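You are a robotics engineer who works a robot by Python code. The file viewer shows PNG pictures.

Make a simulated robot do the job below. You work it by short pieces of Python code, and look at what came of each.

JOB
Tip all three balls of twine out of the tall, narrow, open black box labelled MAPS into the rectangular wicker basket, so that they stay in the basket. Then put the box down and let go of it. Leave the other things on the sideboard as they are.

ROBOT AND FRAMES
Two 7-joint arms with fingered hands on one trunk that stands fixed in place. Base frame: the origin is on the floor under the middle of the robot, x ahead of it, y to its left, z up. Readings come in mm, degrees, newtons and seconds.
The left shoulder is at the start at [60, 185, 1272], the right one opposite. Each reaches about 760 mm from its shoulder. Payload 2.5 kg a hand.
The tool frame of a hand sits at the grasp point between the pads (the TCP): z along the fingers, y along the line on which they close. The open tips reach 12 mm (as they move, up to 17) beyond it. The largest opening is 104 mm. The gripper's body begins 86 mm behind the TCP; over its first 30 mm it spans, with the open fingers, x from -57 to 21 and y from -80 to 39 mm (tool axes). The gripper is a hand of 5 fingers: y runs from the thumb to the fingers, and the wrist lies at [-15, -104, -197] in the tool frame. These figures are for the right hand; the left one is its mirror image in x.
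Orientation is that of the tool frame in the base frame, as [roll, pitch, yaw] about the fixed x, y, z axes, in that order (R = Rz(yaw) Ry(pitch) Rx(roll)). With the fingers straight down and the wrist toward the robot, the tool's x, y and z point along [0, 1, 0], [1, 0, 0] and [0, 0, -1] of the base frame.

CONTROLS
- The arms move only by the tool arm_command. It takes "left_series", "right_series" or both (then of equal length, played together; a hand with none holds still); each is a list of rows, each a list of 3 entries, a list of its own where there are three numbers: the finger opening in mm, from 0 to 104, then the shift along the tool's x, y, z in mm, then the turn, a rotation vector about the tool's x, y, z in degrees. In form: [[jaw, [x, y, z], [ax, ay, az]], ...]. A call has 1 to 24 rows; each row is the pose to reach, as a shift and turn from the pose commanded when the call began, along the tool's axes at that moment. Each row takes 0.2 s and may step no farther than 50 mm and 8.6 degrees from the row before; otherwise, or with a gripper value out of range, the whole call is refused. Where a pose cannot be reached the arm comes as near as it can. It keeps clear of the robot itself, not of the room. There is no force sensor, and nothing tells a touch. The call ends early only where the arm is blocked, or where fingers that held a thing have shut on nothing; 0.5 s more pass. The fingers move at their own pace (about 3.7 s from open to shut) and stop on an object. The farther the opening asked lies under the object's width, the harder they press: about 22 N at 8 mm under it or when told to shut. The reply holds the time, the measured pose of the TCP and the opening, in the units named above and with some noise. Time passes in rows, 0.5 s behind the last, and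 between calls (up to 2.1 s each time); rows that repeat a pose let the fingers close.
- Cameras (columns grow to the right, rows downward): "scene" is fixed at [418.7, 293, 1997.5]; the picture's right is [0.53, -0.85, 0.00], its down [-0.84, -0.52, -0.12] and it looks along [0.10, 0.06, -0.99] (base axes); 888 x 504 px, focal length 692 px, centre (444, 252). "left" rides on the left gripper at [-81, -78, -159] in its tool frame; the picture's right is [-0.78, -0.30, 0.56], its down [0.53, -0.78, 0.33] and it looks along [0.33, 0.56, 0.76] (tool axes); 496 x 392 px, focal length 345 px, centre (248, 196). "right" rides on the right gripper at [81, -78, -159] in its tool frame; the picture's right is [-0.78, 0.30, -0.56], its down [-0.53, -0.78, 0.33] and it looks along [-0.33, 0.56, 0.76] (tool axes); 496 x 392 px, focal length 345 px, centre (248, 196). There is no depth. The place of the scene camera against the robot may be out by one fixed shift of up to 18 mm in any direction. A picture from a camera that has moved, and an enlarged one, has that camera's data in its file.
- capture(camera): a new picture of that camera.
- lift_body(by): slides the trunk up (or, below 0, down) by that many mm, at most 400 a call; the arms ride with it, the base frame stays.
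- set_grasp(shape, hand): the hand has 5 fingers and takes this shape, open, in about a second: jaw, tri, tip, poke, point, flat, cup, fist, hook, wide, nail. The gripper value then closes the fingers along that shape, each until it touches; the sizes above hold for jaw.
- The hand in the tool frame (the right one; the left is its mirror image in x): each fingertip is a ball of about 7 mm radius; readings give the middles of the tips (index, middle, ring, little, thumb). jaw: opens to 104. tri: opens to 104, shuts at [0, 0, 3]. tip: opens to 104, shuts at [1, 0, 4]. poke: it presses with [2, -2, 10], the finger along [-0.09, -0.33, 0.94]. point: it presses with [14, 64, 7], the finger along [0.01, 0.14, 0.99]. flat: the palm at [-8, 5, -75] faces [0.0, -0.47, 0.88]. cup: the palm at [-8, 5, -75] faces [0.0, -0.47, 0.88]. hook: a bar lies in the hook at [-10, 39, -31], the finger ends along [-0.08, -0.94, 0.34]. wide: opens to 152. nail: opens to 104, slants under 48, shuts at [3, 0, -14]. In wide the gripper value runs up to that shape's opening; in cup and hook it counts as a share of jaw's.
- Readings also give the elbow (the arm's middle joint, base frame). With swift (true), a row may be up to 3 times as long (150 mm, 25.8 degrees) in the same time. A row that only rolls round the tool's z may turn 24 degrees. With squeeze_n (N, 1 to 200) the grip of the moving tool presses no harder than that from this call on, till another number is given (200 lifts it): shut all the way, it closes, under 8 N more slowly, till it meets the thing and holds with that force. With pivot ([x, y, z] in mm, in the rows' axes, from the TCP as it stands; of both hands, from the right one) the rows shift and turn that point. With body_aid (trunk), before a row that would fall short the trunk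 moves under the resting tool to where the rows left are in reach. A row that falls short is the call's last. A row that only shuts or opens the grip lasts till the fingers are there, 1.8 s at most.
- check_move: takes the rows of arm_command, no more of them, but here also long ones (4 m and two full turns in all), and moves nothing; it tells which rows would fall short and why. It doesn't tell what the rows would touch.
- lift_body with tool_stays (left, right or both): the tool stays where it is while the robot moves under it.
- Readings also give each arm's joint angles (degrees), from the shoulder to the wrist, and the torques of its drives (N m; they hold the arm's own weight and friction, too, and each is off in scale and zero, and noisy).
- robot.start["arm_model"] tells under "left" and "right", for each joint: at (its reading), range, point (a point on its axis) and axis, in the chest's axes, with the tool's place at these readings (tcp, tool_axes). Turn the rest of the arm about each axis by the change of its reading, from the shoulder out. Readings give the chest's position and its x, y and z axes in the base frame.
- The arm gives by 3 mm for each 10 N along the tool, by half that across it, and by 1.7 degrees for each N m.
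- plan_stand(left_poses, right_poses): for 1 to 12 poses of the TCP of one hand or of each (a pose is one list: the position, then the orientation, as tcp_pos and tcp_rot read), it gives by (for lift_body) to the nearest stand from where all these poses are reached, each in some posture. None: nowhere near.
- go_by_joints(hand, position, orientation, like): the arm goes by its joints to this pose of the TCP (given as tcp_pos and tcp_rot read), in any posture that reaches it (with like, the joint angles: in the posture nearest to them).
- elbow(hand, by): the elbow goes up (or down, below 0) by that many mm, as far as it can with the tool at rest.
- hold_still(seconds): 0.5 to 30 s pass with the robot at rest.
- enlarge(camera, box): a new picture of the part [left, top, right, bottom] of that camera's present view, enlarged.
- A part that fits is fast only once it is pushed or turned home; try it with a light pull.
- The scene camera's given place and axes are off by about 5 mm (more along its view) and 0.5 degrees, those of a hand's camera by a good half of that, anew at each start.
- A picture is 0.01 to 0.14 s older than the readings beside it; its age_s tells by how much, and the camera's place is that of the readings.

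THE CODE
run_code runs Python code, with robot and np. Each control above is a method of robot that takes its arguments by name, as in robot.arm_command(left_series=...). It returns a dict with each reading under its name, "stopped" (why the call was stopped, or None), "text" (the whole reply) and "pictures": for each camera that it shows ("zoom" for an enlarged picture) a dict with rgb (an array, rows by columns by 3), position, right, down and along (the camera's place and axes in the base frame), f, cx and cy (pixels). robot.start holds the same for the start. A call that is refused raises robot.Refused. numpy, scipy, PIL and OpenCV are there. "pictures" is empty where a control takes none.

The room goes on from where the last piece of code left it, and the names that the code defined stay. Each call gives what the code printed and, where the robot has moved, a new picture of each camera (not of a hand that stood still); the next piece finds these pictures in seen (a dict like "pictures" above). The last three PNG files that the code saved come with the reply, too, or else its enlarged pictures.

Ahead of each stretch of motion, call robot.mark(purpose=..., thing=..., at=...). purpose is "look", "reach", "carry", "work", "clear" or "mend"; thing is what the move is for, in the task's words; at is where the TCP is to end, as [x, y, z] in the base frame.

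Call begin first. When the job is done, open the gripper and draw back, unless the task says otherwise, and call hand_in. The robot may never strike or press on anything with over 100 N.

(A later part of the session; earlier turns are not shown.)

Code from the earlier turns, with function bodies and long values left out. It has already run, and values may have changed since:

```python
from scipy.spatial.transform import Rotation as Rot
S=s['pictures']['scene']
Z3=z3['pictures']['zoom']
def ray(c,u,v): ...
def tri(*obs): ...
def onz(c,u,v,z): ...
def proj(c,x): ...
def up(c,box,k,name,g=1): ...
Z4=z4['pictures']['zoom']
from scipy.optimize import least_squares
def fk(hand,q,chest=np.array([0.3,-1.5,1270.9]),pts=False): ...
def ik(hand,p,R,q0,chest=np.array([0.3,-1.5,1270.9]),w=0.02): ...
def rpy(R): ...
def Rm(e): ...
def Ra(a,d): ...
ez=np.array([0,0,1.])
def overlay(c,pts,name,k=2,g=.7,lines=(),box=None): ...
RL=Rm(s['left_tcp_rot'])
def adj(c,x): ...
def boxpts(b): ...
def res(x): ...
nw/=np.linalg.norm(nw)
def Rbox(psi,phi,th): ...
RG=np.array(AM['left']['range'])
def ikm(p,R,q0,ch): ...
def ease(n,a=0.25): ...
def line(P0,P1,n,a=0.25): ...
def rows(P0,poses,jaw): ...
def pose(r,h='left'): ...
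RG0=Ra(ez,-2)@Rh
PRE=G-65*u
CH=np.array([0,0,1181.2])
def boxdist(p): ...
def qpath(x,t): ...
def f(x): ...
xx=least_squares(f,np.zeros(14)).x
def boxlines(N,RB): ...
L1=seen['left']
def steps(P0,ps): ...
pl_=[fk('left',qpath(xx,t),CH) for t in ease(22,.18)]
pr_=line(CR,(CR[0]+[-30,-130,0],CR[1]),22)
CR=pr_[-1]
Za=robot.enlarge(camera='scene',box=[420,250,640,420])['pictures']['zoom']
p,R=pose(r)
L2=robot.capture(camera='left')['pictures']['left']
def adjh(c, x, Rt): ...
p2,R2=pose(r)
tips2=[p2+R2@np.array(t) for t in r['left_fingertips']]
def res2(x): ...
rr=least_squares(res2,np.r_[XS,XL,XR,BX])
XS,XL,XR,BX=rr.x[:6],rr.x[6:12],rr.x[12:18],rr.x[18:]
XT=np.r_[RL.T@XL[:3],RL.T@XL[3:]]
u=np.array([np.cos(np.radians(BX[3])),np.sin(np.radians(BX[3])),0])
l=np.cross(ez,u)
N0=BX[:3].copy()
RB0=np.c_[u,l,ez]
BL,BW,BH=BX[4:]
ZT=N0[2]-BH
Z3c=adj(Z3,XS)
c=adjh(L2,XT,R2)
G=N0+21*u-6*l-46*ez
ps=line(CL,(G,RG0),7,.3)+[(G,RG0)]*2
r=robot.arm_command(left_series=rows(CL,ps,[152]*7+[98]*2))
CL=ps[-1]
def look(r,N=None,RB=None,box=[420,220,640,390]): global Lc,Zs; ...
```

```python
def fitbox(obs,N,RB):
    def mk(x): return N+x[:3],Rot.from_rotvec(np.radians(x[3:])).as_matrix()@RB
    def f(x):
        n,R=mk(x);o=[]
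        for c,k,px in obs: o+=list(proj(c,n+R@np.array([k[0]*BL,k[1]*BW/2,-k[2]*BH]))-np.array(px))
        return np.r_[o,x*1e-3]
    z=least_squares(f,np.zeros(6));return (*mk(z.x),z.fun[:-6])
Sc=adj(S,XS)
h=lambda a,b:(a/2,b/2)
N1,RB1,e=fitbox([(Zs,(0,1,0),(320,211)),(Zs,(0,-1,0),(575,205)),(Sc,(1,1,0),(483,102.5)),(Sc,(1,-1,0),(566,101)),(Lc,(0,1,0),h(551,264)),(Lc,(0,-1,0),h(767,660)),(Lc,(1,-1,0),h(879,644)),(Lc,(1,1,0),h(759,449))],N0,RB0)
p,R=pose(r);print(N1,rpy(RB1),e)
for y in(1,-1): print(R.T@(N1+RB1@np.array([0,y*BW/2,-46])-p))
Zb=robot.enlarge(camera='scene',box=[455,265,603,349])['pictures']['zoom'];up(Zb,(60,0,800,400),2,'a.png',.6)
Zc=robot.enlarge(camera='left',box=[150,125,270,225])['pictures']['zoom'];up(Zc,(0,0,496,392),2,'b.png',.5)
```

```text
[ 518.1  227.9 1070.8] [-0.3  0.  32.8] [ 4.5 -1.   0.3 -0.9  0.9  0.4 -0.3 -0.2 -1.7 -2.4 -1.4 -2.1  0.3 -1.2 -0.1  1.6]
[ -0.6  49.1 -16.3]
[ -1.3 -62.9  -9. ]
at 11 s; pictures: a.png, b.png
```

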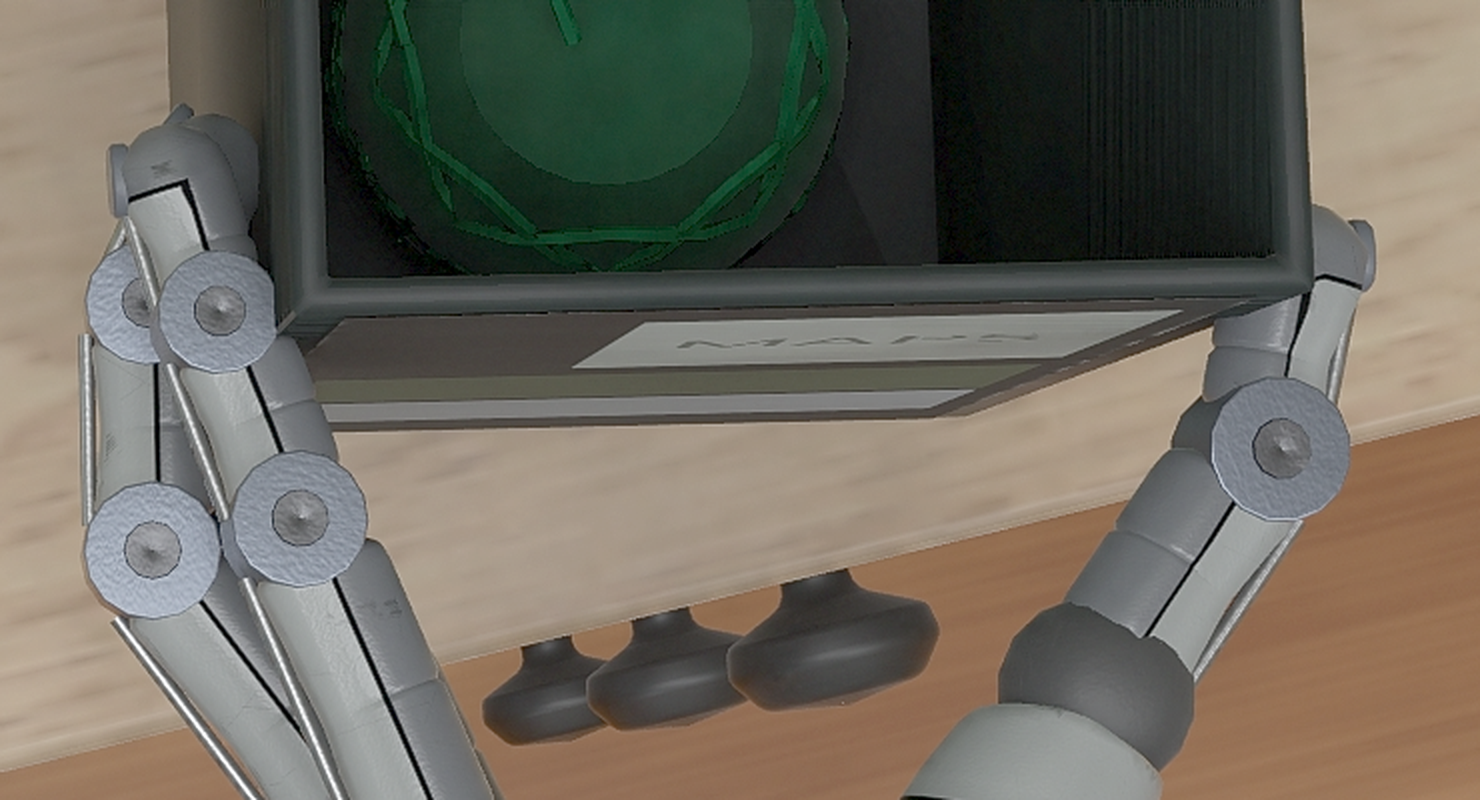

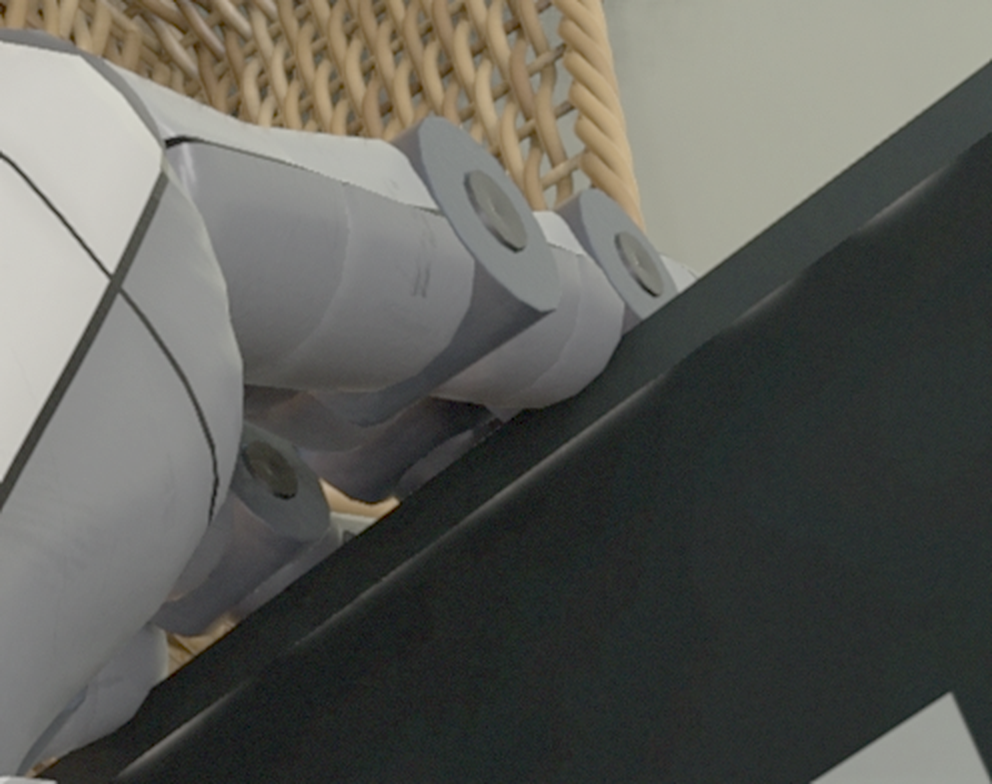

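```python
r_grasp=r;Lg=Lc
NREL=R.T@(N1-p);RREL=R.T@RB1
robot.mark(purpose='carry',thing='black box labelled MAPS',at=[385,540,1020])
ps=line(CL,(CL[0]+25*ez,CL[1]),5,.3)
r=robot.arm_command(left_series=rows(CL,ps,98));CL=ps[-1]
def brief(r):
    print('\n'.join(t for t in r['text'].split('\n') if not t.startswith('right') and not t.startswith('chest axes')))
brief(r)
def held(r):
    p,R=pose(r);return p+R@NREL,R@RREL
look(r,*held(r),box=[400,80,660,390])
```

```text
clock: 12.7
left_tcp_pos: [526.4, 241.0, 1048.2]
left_tcp_rot: [-166.4, 89.7, -137.4]
left_gripper_width: 109.7
left_shape: wide
left_fingertips: [[-6.0, 61.3, 2.3], [11.5, 57.2, 3.3], [27.9, 58.0, -0.2], [43.3, 58.8, -19.7], [-0.4, -67.2, -2.1]]
left_joint angles: [27.0, 2.8, -31.2, 92.1, -76.8, -99.5, 156.1]
left_joint torques: [8.93, -1.22, 0.55, 3.3, -1.83, 0.56, -0.02]
left_elbow: [200.0, 190.5, 948.4]
left joints allow a turn about the tool's z of: [360.0, -30.0]
trunk travel left (down, up): [-577.0, 363.0]
chest position: [0.0, -0.1, 1182.2]
at 13 s; pictures: scene, left, a.png, b.png
```

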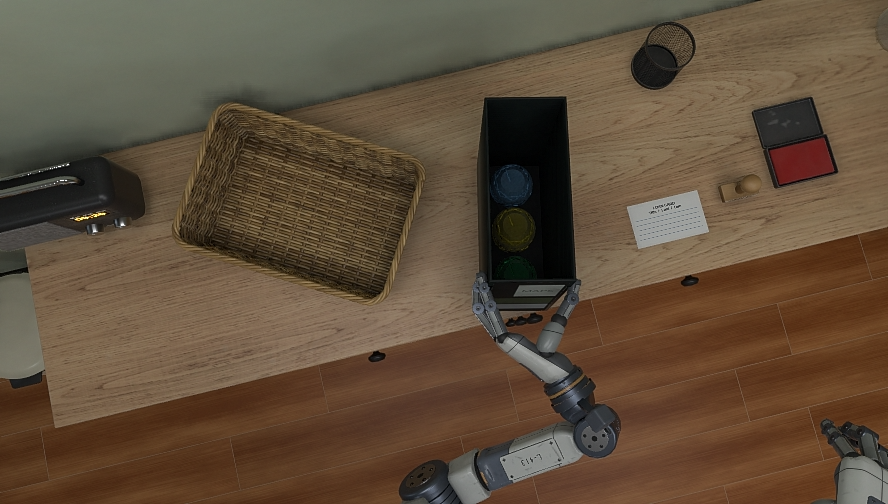

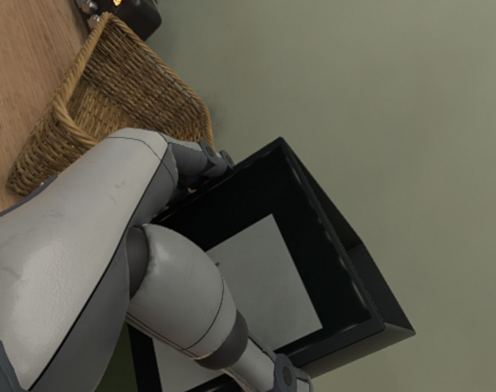

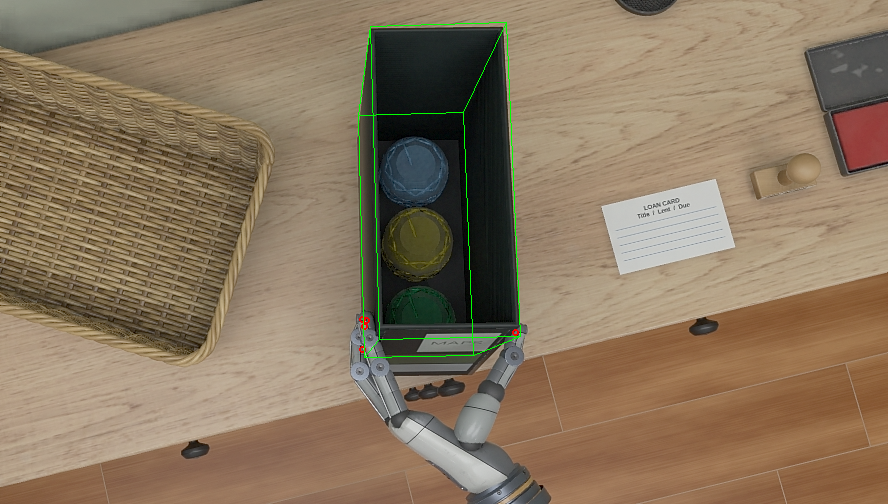

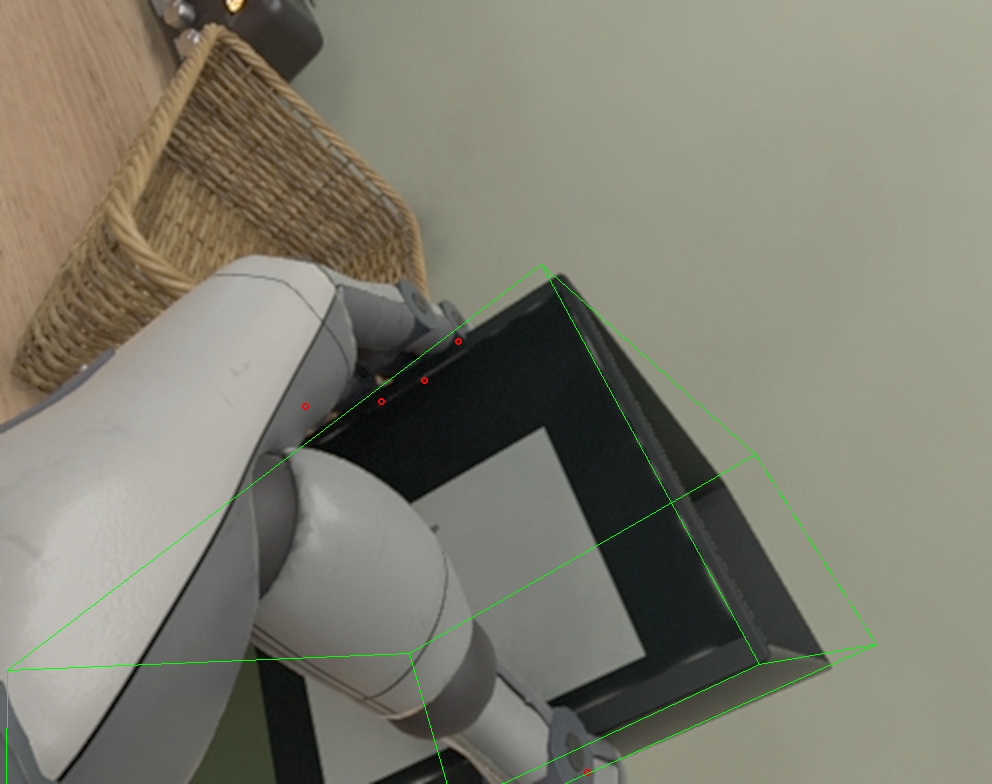

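```python
N2,RB2,e=fitbox([(Zs,(0,1,0),(380,327)),(Zs,(0,-1,0),(520,325)),(Zs,(1,1,0),(371,28)),(Zs,(1,-1,0),(504,27)),(Lc,(0,1,0),h(562,273)),(Lc,(0,-1,0),h(773,660)),(Lc,(1,-1,0),h(832,667)),(Lc,(1,1,0),h(720,476))],N1,RB1)
p,R=pose(r);print(N2,rpy(RB2),e)
for y in(1,-1): print(R.T@(N2+RB2@np.array([0,y*BW/2,-46])-p), N2+RB2@np.array([BL,y*BW/2,-BH]),N1+RB1@np.array([BL,y*BW/2,-BH]))
def jac(q,ch):
    T,R=fk('left',q,ch);J=np.zeros((6,7))
    for i in range(7):
        d=np.zeros(7);d[i]=.01;T2,R2_=fk('left',q+d,ch)
        J[:3,i]=(T2-T)/1000/np.radians(.01);J[3:,i]=Rot.from_matrix(R2_@R.T).as_rotvec()/np.radians(.01)
    return J
J=jac(np.array(r['left_joint angles']),CH)
np.set_printoptions(precision=2)
print(np.c_[(RB0.T@J[:3]).T,(RB0.T@J[3:]).T])
Zb2=robot.enlarge(camera='scene',box=[455,265,603,349])['pictures']['zoom'];up(Zb2,(60,0,800,400),2,'a.png',.6)
Zc2=robot.enlarge(camera='left',box=[150,125,270,225])['pictures']['zoom'];up(Zc2,(0,0,496,392),2,'b.png',.5)
Zd2=robot.enlarge(camera='left',box=[230,300,350,392])['pictures']['zoom'];up(Zd2,(0,0,496,392),2,'c.png',.5)
```

```text
[ 525.7  233.9 1096.9] [ 0.   6.3 32.4] [-0.9  0.9  0.3  0.8 -0.9 -0.1 -1.3 -1.1  0.1 -0.1  0.1  0.2 -0.1  0.6  1.2  2.3]
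[ -3.   49.9 -12.3] [687.4 403.1 797.9] [705.4 413.9 797.8]
[ -2.8 -62.2  -5.8] [747.5 308.2 797.8] [766.3 319.5 798.4]
[[ 0.11 -0.07  0.47 -0.51 -0.86  0.  ]
 [ 0.15  0.3   0.05  0.77 -0.46  0.45]
 [ 0.14  0.33 -0.   -0.41  0.19  0.89]
 [-0.08 -0.    0.26 -0.82 -0.51 -0.27]
 [ 0.05 -0.07 -0.2  -0.38  0.83 -0.4 ]
 [ 0.08 -0.19  0.09  0.23 -0.33 -0.91]
 [-0.01  0.01  0.04 -0.82 -0.58  0.  ]]
at 13 s; pictures: a.png, b.png, c.png
```

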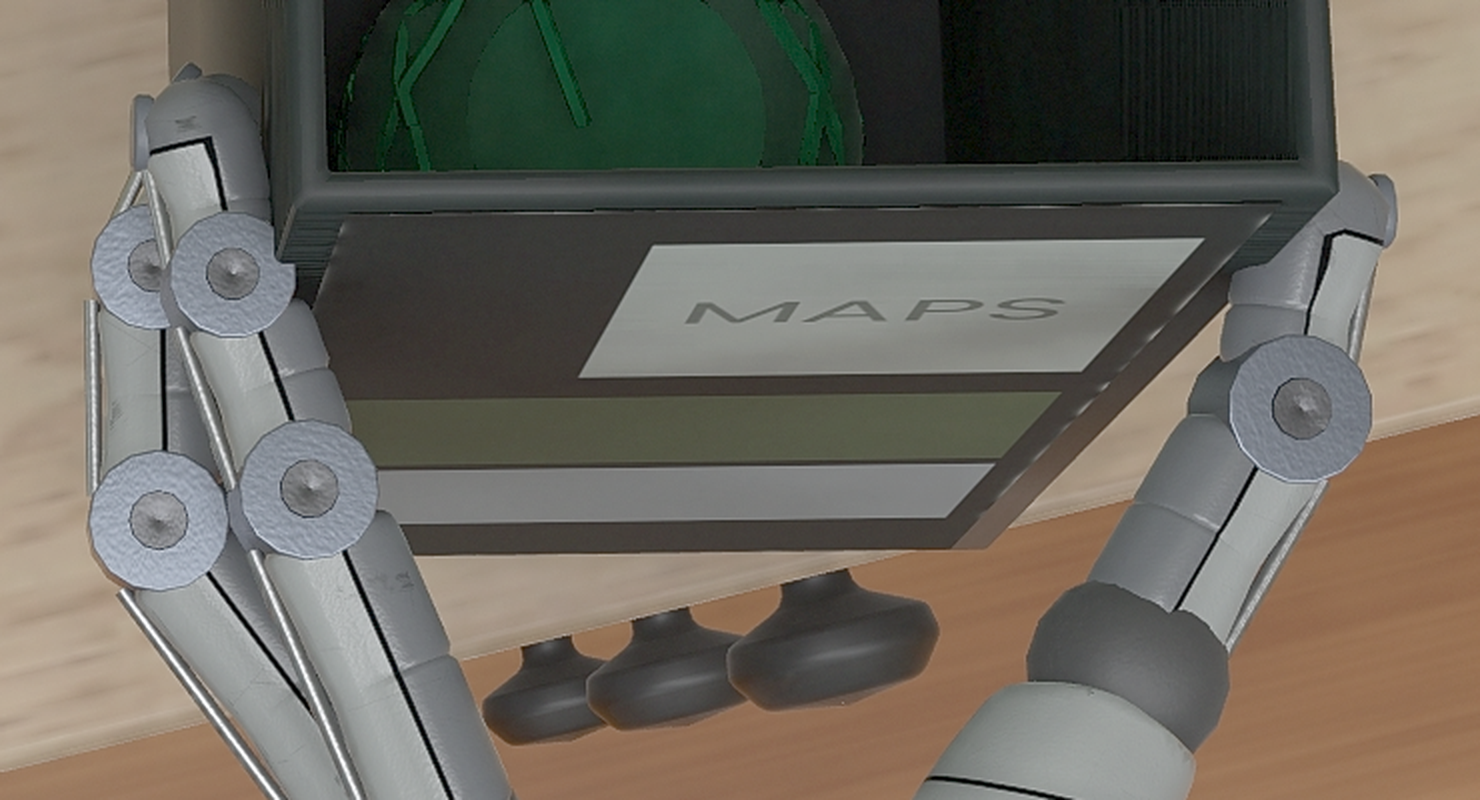

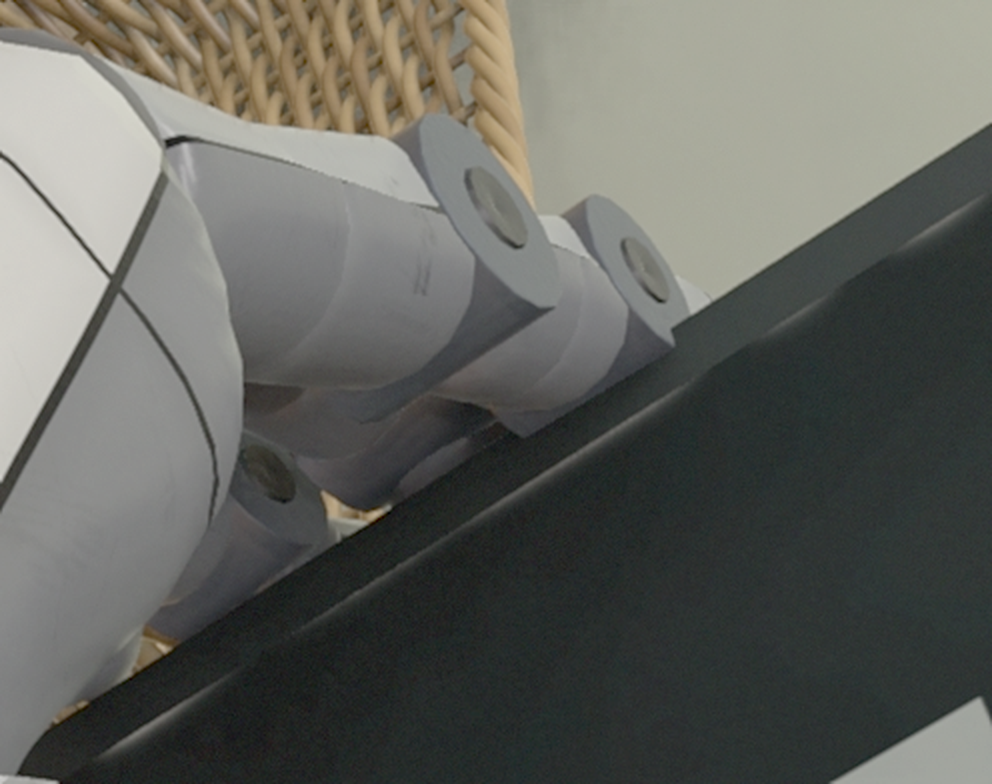

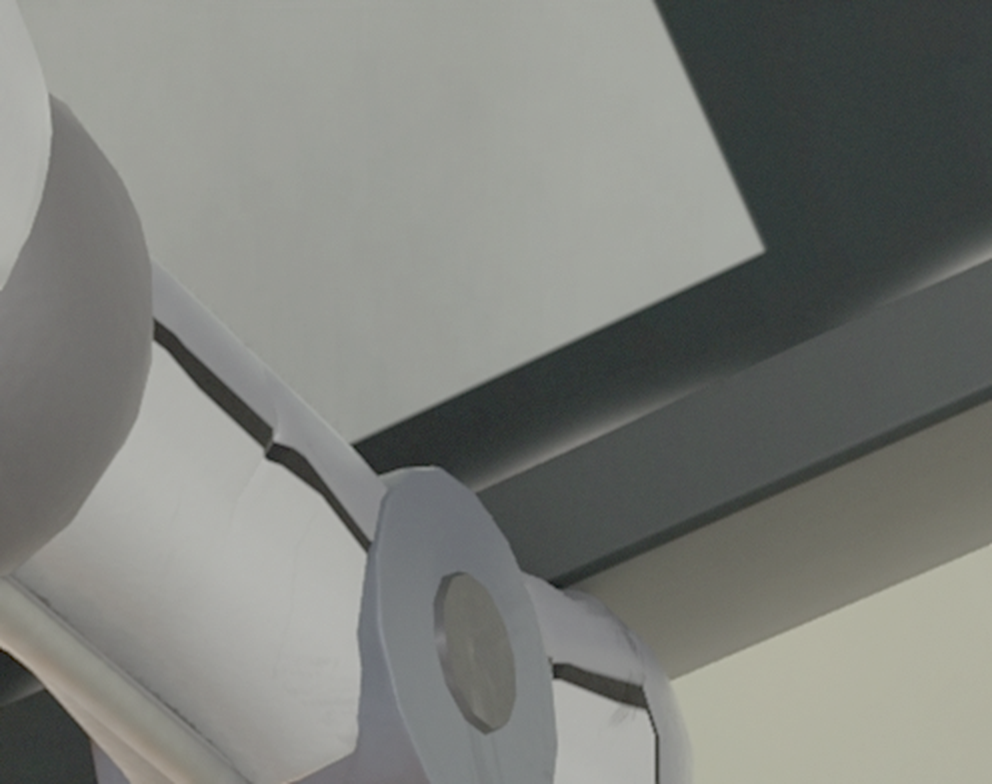

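```python
np.set_printoptions(precision=1)
Z3c=adj(Z3,XS);ZR=920
rim=np.array([onz(Z3c,*p,ZR) for p in [(704,160),(606,456),(182,330),(283,38)]]);print(rim,rim.mean(0))
BC=rim.mean(0);bl=(rim[2]+rim[3]-rim[0]-rim[1]);bl/=np.linalg.norm(bl);bs=np.cross(bl,ez);print(np.degrees(np.arctan2(bl[1],bl[0])),(rim-BC)@bl,(rim-BC)@bs)
be=np.array([onz(Sc,*p,ZT) for p in [(110,152),(400,85),(745,4)]]);fe=np.array([onz(Sc,*p,ZT) for p in [(56,427),(450,333),(887,228)]]);print(be@nw,fe@nw)
# tool in the box frame (origin: top of label face, middle)
RTB=Ra([0,1,0],5)@np.c_[[0,1,0],[1,0,0],[0,0,-1]];PTB=np.array([2.3,-17,-81.])
print(RTB*100)
def Rb(psi,tau,side=0): return Ra(ez,psi)@Ra([1,0,0],-side)@Ra([0,1,0],tau)
def tool_from_box(N,RB): return N+RB@PTB,RB@RTB
def tool_from_lip(lip,RB): return tool_from_box(np.array(lip)-RB@np.array([BL,0,0]),RB)
def run_len(lip,psi):
    d=np.array([np.cos(np.radians(psi)),np.sin(np.radians(psi)),0]);x=np.array(lip)-BC
    return min((np.sign(d@bl)*158-x@bl)/(d@bl),(np.sign(d@bs)*106-x@bs)/(d@bs))
for dz in (0,70,140):
  ch=CH+[0,0,dz];print('dz',dz)
  q=np.array([40,20,0,90,0,-90,30.])
  Ng=np.array([500,216.5,1071])
  for nm,(p,R) in [('above',tool_from_box(Ng+[0,0,115],Rb(32,0))),('grasp',tool_from_box(Ng,Rb(32,0))),('mid',tool_from_box(Ng+[0,60,220],Rb(80,35,4)))]:
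    q,m,e=ikm(p,R,q,ch);print(nm,p,q,round(m),round(e,1))
  for lip,psi,tau,sd in [((515,495,985),135,80,10),((510,505,945),135,90,10),((515,510,935),140,105,10),((520,515,925),145,120,10),((520,520,915),150,135,10)]:
    p,R=tool_from_lip(lip,Rb(psi,tau,sd));q,m,e=ikm(p,R,q,ch);x=np.array(lip)-BC
    print(tau,p,q,round(m),round(e,1),'lip',round(x@bl),round(x@bs),'run',round(run_len(lip,psi)))
```

```text
[[628.8 461.5 920. ]
 [392.2 403.7 920. ]
 [303.  735.7 920. ]
 [538.7 798.8 920. ]] [465.7 599.9 920. ]
105.00021252441253 [-176.  -170.5  173.2  173.2] [ 121.7 -121.7 -122.   122. ]
[947.8 946.2 946.7] [501.  497.8 495.5]
[[  0.   99.6  -8.7]
 [100.    0.    0. ]
 [  0.   -8.7 -99.6]]
dz 0
above [ 511.   203.3 1105. ] [  66.9  -22.3   19.9   93.7  -52.  -114.8   -3.7] 0 0.0
grasp [511.  203.3 990. ] [  44.1  -14.8   10.   100.4  -35.2 -108.8    8.6] 6 0.0
mid [ 513.6  228.8 1224.7] [ 132.9   -4.2  128.3   38.8 -136.1 -104.2   54.5] 11 0.0
80 [ 585.4  389.7 1222.5] [127.4  20.6 122.1  43.3 -97.2 -89.4  77.2] 25 0.0 lip -114 20 run 253
90 [ 547.7  428.1 1200.2] [127.2  28.7 123.6  49.2 -92.2 -93.6  64.4] 21 0.0 lip -103 18 run 248
105 [ 505.   479.4 1202.2] [128.6  41.4 128.2  49.1 -88.3 -97.8  58.3] 17 0.0 lip -100 24 run 227
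120 [ 456.   524.6 1186.3] [ 123.3   54.5  135.1   45.4  -81.7 -104.5   53.6] 11 0.0 lip -96 30 run 212
135 [ 400.4  560.6 1152.7] [  94.1   62.4  145.3   34.7  -53.6 -117.1   55.3] -2 0.1 lip -91 32 run 195
dz 70
above [ 511.   203.3 1105. ] [  52.5  -18.4   13.8   99.1  -42.1 -111.8    2.8] 3 0.0
grasp [511.  203.3 990. ] [  33.    -7.1    3.2   99.3  -24.2 -102.1   19.8] 13 0.0
mid [ 513.6  228.8 1224.7] [ 131.4  -11.4  128.1   58.7 -132.9  -90.8   46.2] 12 0.0
80 [ 585.4  389.7 1222.5] [121.4  18.  122.1  54.1 -90.8 -86.   65.7] 25 0.0 lip -114 20 run 253
90 [ 547.7  428.1 1200.2] [118.   28.1 123.7  54.7 -84.4 -92.9  54.9] 22 0.0 lip -103 18 run 248
105 [ 505.   479.4 1202.2] [115.7  42.2 129.9  50.2 -79.7 -99.4  50.5] 16 0.0 lip -100 24 run 227
120 [ 456.   524.6 1186.3] [  99.1   54.3  138.4   39.3  -63.7 -109.3   50.7] 6 0.0 lip -96 30 run 212
135 [ 400.4  560.6 1152.7] [  45.5   59.3  118.1    8.7   22.  -110.3   64.4] 5 3.8 lip -91 32 run 195
dz 140
above [ 511.   203.3 1105. ] [  39.8  -12.1    7.5  100.5  -31.  -106.8   12.5] 8 0.0
grasp [511.  203.3 990. ] [ 25.3   0.7  -3.8  94.1 -15.8 -92.5  31.1] 23 0.0
mid [ 513.6  228.8 1224.7] [107.4  46.  -93.3  69.5 100.1 -98.3 104.3] 17 0.0
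80 [ 585.4  389.7 1222.5] [ 89.5  68.8 -84.8  58.3 125.6 -62.1 111.4] 38 0.0 lip -114 20 run 253
90 [ 547.7  428.1 1200.2] [ 66.2  74.4 -64.5  54.5 138.8 -63.8  93.6] 25 0.0 lip -103 18 run 248
105 [ 505.   479.4 1202.2] [ 29.5  69.7 -15.2  45.2 139.6 -73.9  82.8] 24 0.0 lip -100 24 run 227
120 [ 456.   524.6 1186.3] [ 34.6  61.2  -1.5  17.3 136.3 -92.7  67.5] 15 0.0 lip -96 30 run 212
135 [ 400.4  560.6 1152.7] [ 23.6  57.   18.7   8.7 138.3 -99.7  59.4] 7 21.2 lip -91 32 run 195
at 13 s; pictures: none, as the robot has not moved
```

```python
def swivel(q,ch):
    P=fk('left',q,ch,True)[2];d=P[5]-P[1];d/=np.linalg.norm(d);lf=np.cross(ez,d);lf/=np.linalg.norm(lf);dn=np.cross(lf,d);e=P[3]-P[1]
    return np.degrees(np.arctan2(e@lf,e@dn))
def iks(p,R,q0,ch,sw):
    def f(q):
        T,RT=fk('left',q,ch)
        return np.r_[T-p,3*np.degrees(Rot.from_matrix(RT@R.T).as_rotvec()),swivel(q,ch)-sw]
    z=least_squares(f,q0,max_nfev=40);q=z.x
    return q,np.minimum(q-RG[:,0],RG[:,1]-q).min(),np.linalg.norm(z.fun)
K=[('above',tool_from_box(Ng+[0,0,115],Rb(32,0))),('grasp',tool_from_box(Ng,Rb(32,0))),('l1',tool_from_box(Ng+[20,0,100],Rb(40,15,0))),('l2',tool_from_box(Ng+[30,50,200],Rb(65,30,3))),('l3',tool_from_box(Ng+[30,140,240],Rb(100,52,6)))]
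K+=[(tau,tool_from_lip(lip,Rb(psi,tau,sd))) for lip,psi,tau,sd in [((515,495,975),135,78,10),((512,505,945),137,90,10),((515,505,935),143,105,10),((520,510,925),150,120,10),((525,510,915),158,135,10)]]
for dz in (70,130):
  ch=CH+[0,0,dz]
  for sw in (0,30,60,90):
    q=np.array([30,sw*.7,-sw*.7,90,sw,-90,30.]);o=[]
    for nm,(p,R) in K:
        q,m,e=iks(p,R,q,ch,sw);o.append('%d(j%d)'%(m,1+np.argmin(np.minimum(q-RG[:,0],RG[:,1]-q))) if e<1 else 'x')
    print(dz,sw,o)
print(swivel(np.array(r['left_joint angles']),CH))
```

```text
70 0 ['-5(j6)', '10(j6)', '-11(j6)', '-17(j6)', 'x', '10(j6)', '12(j6)', '16(j6)', '19(j6)', '21(j6)']
70 30 ['-7(j6)', '8(j6)', '-9(j6)', '-13(j6)', 'x', '22(j6)', '25(j6)', '30(j6)', '33(j6)', '33(j5)']
70 60 ['3(j6)', '16(j6)', '3(j6)', '-2(j6)', 'x', '36(j6)', '40(j6)', '34(j5)', '19(j5)', '4(j5)']
70 90 ['22(j6)', '31(j6)', '21(j6)', '10(j6)', 'x', '34(j5)', '19(j5)', '3(j5)', '-12(j5)', '-26(j5)']
130 0 ['2(j6)', '21(j6)', '-3(j6)', '-15(j6)', '-6(j6)', '13(j6)', '15(j6)', '18(j6)', '19(j6)', '18(j6)']
130 30 ['0(j6)', '18(j6)', '-2(j6)', '-10(j6)', '0(j6)', '26(j6)', '29(j6)', '32(j6)', '32(j6)', '27(j6)']
130 60 ['9(j6)', '24(j6)', '9(j6)', '1(j6)', '8(j6)', '41(j6)', '43(j6)', '34(j5)', '18(j5)', '4(j5)']
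130 90 ['27(j6)', '37(j6)', '26(j6)', '16(j6)', '17(j6)', '36(j5)', '20(j5)', '3(j5)', '-12(j5)', '-25(j5)']
17.03516732223701
at 13 s; pictures: none, as the robot has not moved
```

```python
robot.mark(purpose='mend',thing='black box labelled MAPS',at=[511,203,990])
u1=RB1[:,0]*[1,1,0]
T=(CL[0]-20*u1-26*ez,CL[1])
ps=line(CL,T,5,.3)+[T]
r=robot.arm_command(left_series=rows(CL,ps,[98]*5+[138]));CL=T;brief(r)
if r['left_gripper_width']>130 and not r['stopped']:
    r=robot.lift_body(by=140);brief(r);CL=pose(r)
look(r,box=[400,80,660,390])
```

```text
clock: 15.2
left_tcp_pos: [510.3, 229.9, 1022.1]
left_tcp_rot: [5.5, 89.9, 34.4]
left_gripper_width: 138.2
left_shape: wide
left_fingertips: [[-6.1, 76.7, -8.2], [10.7, 75.3, -6.7], [27.5, 76.0, -11.6], [43.5, 71.5, -32.4], [-0.2, -77.1, -10.0]]
left_joint angles: [23.2, 3.0, -34.0, 92.0, -78.1, -101.6, 160.1]
left_joint torques: [7.12, -1.08, 0.89, 2.44, -1.1, 0.33, -0.17]
left_elbow: [183.0, 189.1, 939.2]
left joints allow a turn about the tool's z of: [350.0, -20.0]
trunk travel left (down, up): [-577.0, 363.0]
chest position: [-0.3, -0.2, 1182.3]
clock: 17.4
left_tcp_pos: [509.9, 229.8, 1162.1]
left_tcp_rot: [52.3, 90.0, 81.2]
left_gripper_width: 137.7
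left_shape: wide
left_fingertips: [[-6.1, 76.7, -8.2], [10.7, 75.3, -6.7], [27.5, 76.0, -11.6], [43.5, 71.5, -32.4], [-0.2, -77.1, -10.0]]
left_joint angles: [23.2, 3.0, -34.0, 91.9, -78.0, -101.6, 160.3]
left_joint torques: [7.6, -0.62, 0.93, 2.67, -1.11, 0.27, -0.21]
left_elbow: [182.4, 188.6, 1080.0]
trunk travel left (down, up): [-717.0, 223.0]
chest position: [0.5, 0.6, 1322.5]
at 17 s; pictures: scene, right, left, a.png, b.png
```

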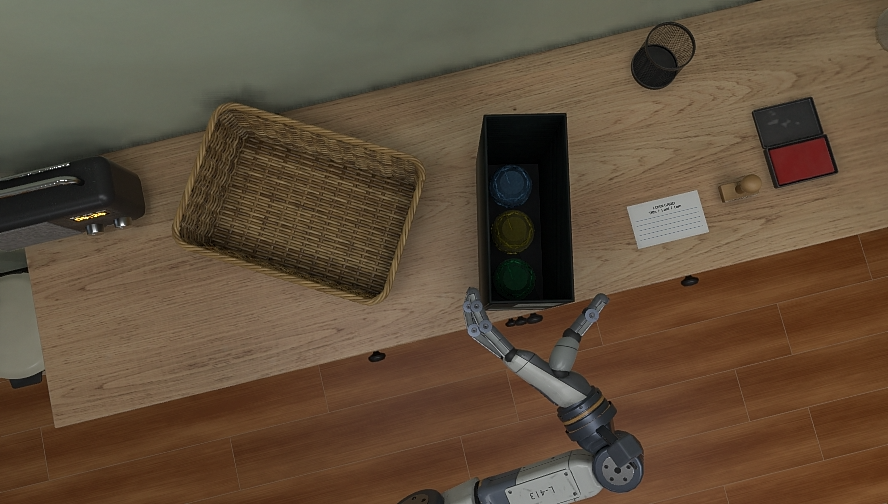

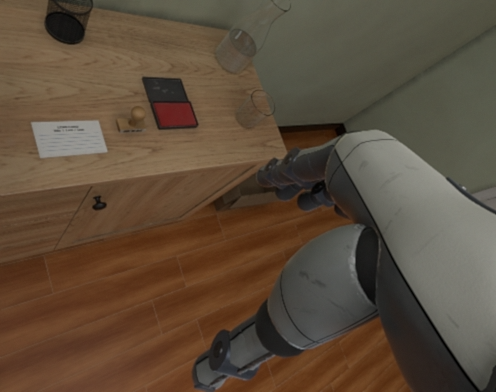

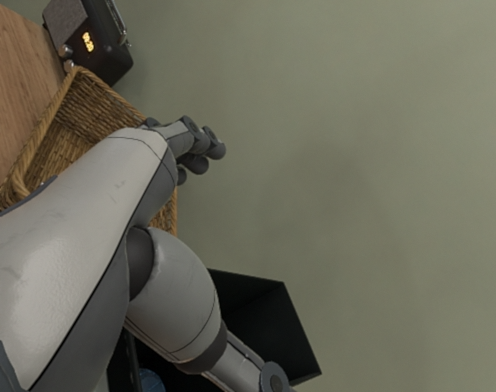

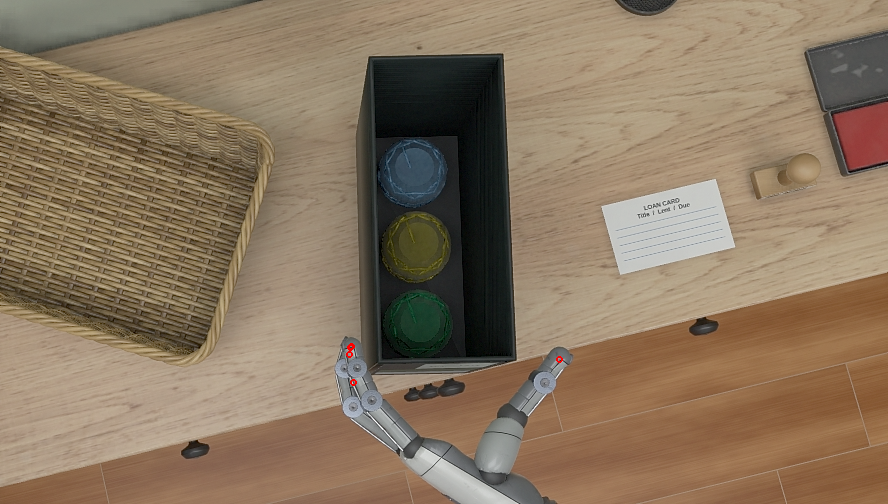

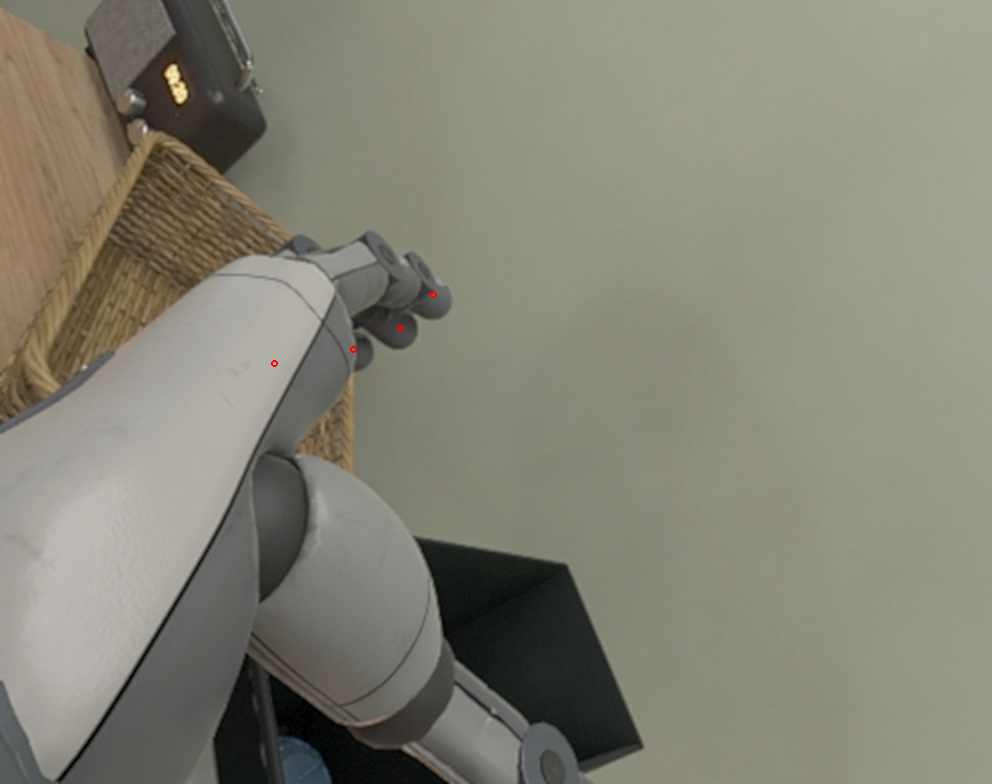

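```python
CH=np.array([0,0,1322.4])
cs=np.array([onz(Zs,*p,N0[2]) for p in [(377,363),(516,360.5),(503.5,53.5),(368.5,56)]]);print(cs,[np.linalg.norm(cs[i]-cs[i-1]) for i in range(4)])
Ng=(cs[0]+cs[1])/2;d=(cs[2]+cs[3])/2-Ng;PSI=np.degrees(np.arctan2(d[1],d[0]));print(Ng,PSI)
RBg=Rb(PSI,0)
A=tool_from_box(Ng+[0,0,100],RBg)
pl_=line(CL,A,19,.18)
jw=np.linspace(134,56,19)
for (p,R),j in zip(pl_,jw):
    print(round(min((p+R@np.array(t))[2] for t in [(58,j/2+15,-15),(35,j/2+15,8),(0,-j/2-15,10),(58,0,-100),(15,-104,-197)])-N0[2]),end=' ')
print(steps(CL,pl_))
print(robot.check_move(left_series=rows(CL,pl_+line(A,tool_from_box(Ng,RBg),4),list(jw)+[56]*4))['text'])
```

```text
[[ 472.8  267.7 1070.9]
 [ 533.7  172.1 1070.9]
 [ 751.4  311.2 1070.9]
 [ 690.2  407.  1070.9]] [np.float64(258.25430550312194), np.float64(113.30904388707627), np.float64(258.27056952824506), np.float64(113.73607514131638)]
[ 503.3  219.9 1070.9] 32.61290570448077
34 35 36 38 40 42 43 38 33 28 25 22 19 17 16 14 10 8 7 (np.float64(4.8699911182601845), np.float64(7.750055562854263))
every row is in reach
left fingertips at the last pose, as now bent (base frame): [[582.0, 243.0, 992.0], [572.0, 257.0, 991.0], [563.0, 272.0, 995.0], [553.0, 284.0, 1017.0], [450.0, 166.0, 1007.0]]
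at 17 s; pictures: scene
```

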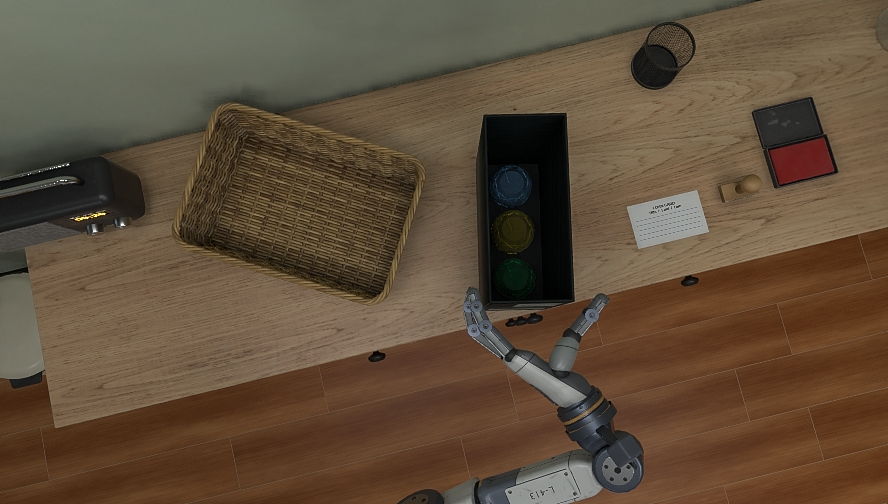

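```python
GP=tool_from_box(Ng,RBg)
robot.mark(purpose='reach',thing='black box labelled MAPS',at=GP[0].round().tolist())
pl_=line(CL,A,18,.16);pl_+= [A]*6
from scipy.interpolate import PchipInterpolator as PI
zz=PI([0,8,14,18,21,23,24],[CL[0][2],1146,1124,1088,1040,1014,GP[0][2]+18])(np.arange(1,25))
pl_=[(np.r_[p[:2],z],R) for (p,R),z in zip(pl_,zz)]
jw=list(np.linspace(133,44,18))+[44]*6
print(steps(CL,pl_))
r=robot.arm_command(left_series=rows(CL,pl_,jw));CL=pl_[-1];brief(r)
print(pose(r)[0]-CL[0],np.degrees(Rot.from_matrix(pose(r)[1]@CL[1].T).as_rotvec()))
look(r,Ng,RBg)
```

```text
(np.float64(17.35061088485736), np.float64(7.985837676538966))
clock: 22.6
left_tcp_pos: [515.1, 207.0, 1009.5]
left_tcp_rot: [-175.0, 0.0, 122.8]
left_gripper_width: 42.3
left_shape: wide
left_fingertips: [[-6.1, 29.2, 3.9], [11.2, 29.5, 4.1], [27.1, 30.6, -0.1], [42.7, 32.8, -12.5], [-0.5, -30.3, 3.2]]
left_joint angles: [32.7, 20.3, -23.7, 94.6, 5.3, -97.4, 51.5]
left_joint torques: [8.3, 1.91, 2.65, 2.56, -0.5, 0.43, -0.08]
left_elbow: [210.8, 270.8, 1117.7]
left joints allow a turn about the tool's z of: [130.0, -90.0]
trunk travel left (down, up): [-717.0, 223.0]
chest position: [0.4, 0.6, 1322.3]
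[0.7 0.2 1.6] [-0.   0.   0.2]
at 23 s; pictures: scene, left, a.png, b.png
```

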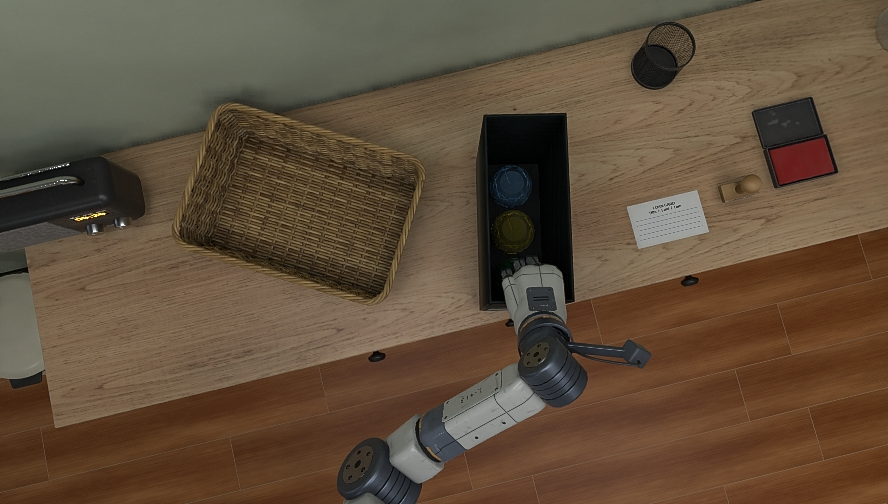

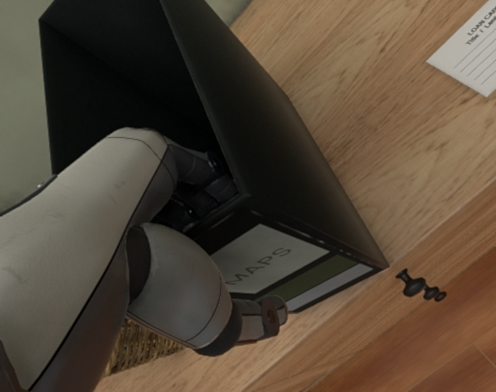

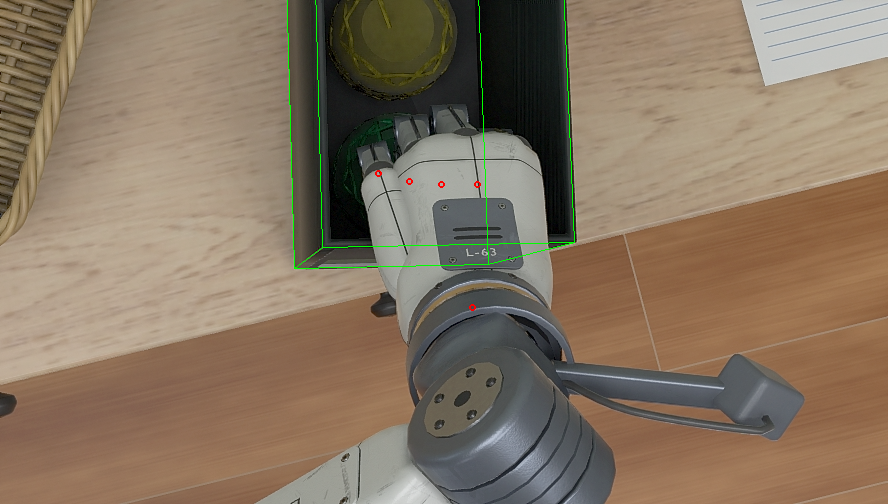

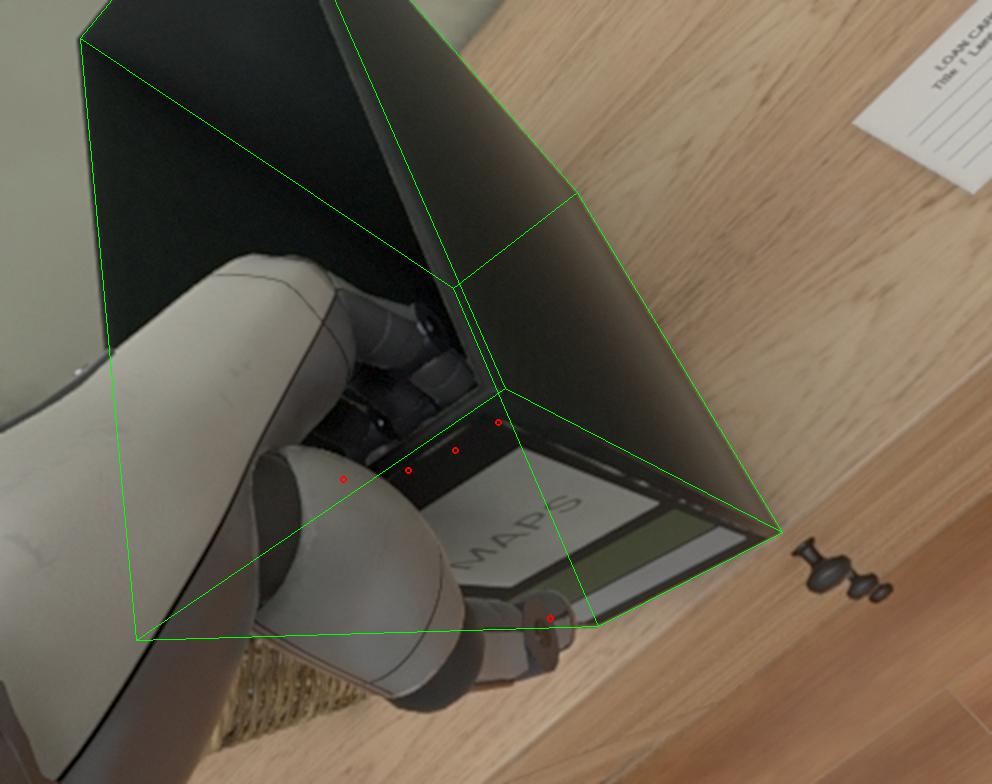

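```python
r_in=r
p,R=pose(r)
Ze=adjh(robot.enlarge(camera='left',box=[100,170,320,370])['pictures']['zoom'],XT,R)
def totool(c,p,R):
    c=dict(c);c['position']=R.T@(c['position']-p)
    for k in('right','down','along'):c[k]=R.T@c[k]
    return c
Zt=totool(Ze,p,R)
ln=[(np.array([0,y,-100.]),np.array([0,y,10.])) for y in range(-60,31,10)]+[(np.array([0,-60.,z]),np.array([0,30.,z])) for z in range(-100,11,10)]
overlay(Zt,[np.zeros(3),np.array([0,0,-50.]),np.array([0,-50,-50.]),np.array([0,0,-80.])],'a.png',2,g=.5,lines=ln)
N3,RB3,e=fitbox([(Zs,(0,1,0),(322,248)),(Zs,(0,-1,0),(577,243)),(Sc,(1,1,0),(483,114.5)),(Sc,(1,-1,0),(566.5,113)),(Lc,(0,-1,0),h(501,389)),(Lc,(0,-1,1),h(780,533)),(Lc,(1,-1,1),h(578,193)),(Lc,(1,1,0),h(78,38))],Ng,RBg)
print(N3,rpy(RB3),e,R.T@(N3-p))
```

```text
[ 502.9  219.6 1072.7] [ 0.   0.1 32.7] [ 1.1  0.  -2.2 -0.   1.  -0.  -0.4 -0.2  0.4 -0.5  1.4  0.7 -0.7  0.  -0.6 -0.4] [ 17.2  -8.9 -62.6]
at 23 s; pictures: a.png
```

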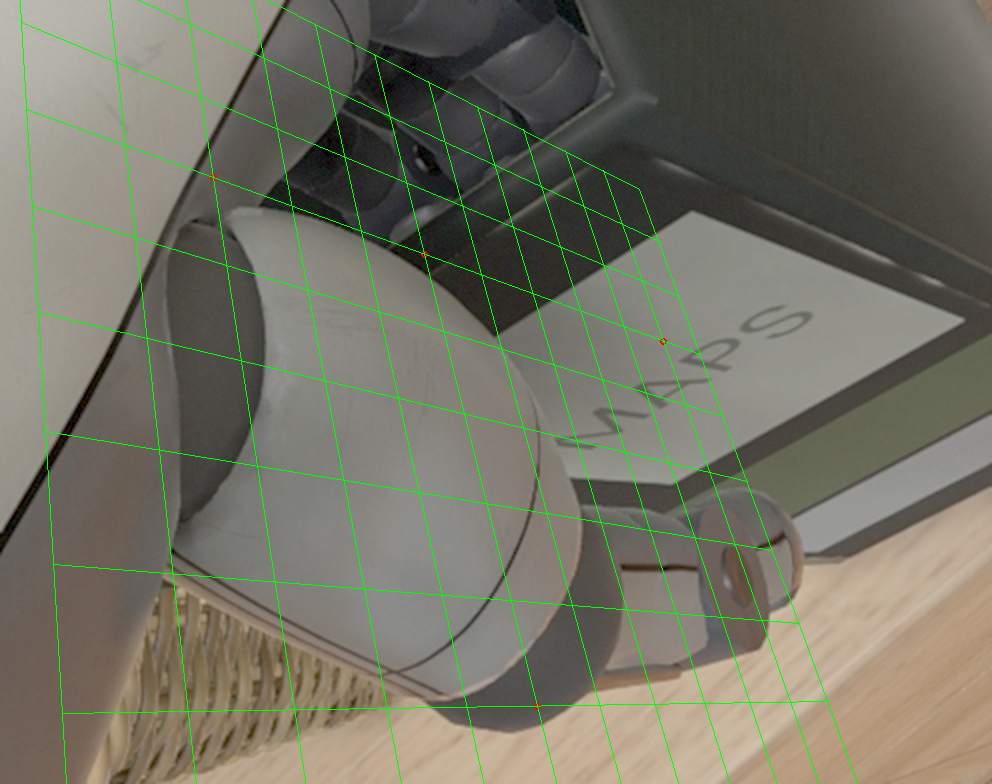

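```python
T=(CL[0]-18*ez,CL[1])
ps=line(CL,T,4,.3)
r=robot.arm_command(left_series=rows(CL,ps,[36,30,25,20]));CL=T;brief(r)
print(pose(r)[0]-CL[0],np.degrees(Rot.from_matrix(pose(r)[1]@CL[1].T).as_rotvec()))
look(r,N3,RB3)
```

```text
clock: 23.9
left_tcp_pos: [514.0, 207.5, 991.7]
left_tcp_rot: [-175.0, 0.1, 122.8]
left_gripper_width: 21.3
left_shape: wide
left_fingertips: [[-6.3, 15.6, 4.7], [11.7, 18.7, 4.3], [26.7, 17.9, -0.6], [42.9, 19.9, -12.3], [-0.2, -16.5, 3.6]]
left_joint angles: [30.9, 20.2, -24.1, 93.2, 4.5, -94.6, 52.2]
left_joint torques: [8.29, 1.17, 2.45, 2.72, -0.55, 0.31, -0.06]
left_elbow: [209.0, 273.9, 1110.9]
left joints allow a turn about the tool's z of: [120.0, -80.0]
trunk travel left (down, up): [-717.0, 223.0]
chest position: [0.4, 0.6, 1322.3]
[-0.4  0.7  1.8] [-0.1 -0.1  0.2]
at 24 s; pictures: scene, left, a.png, b.png
```

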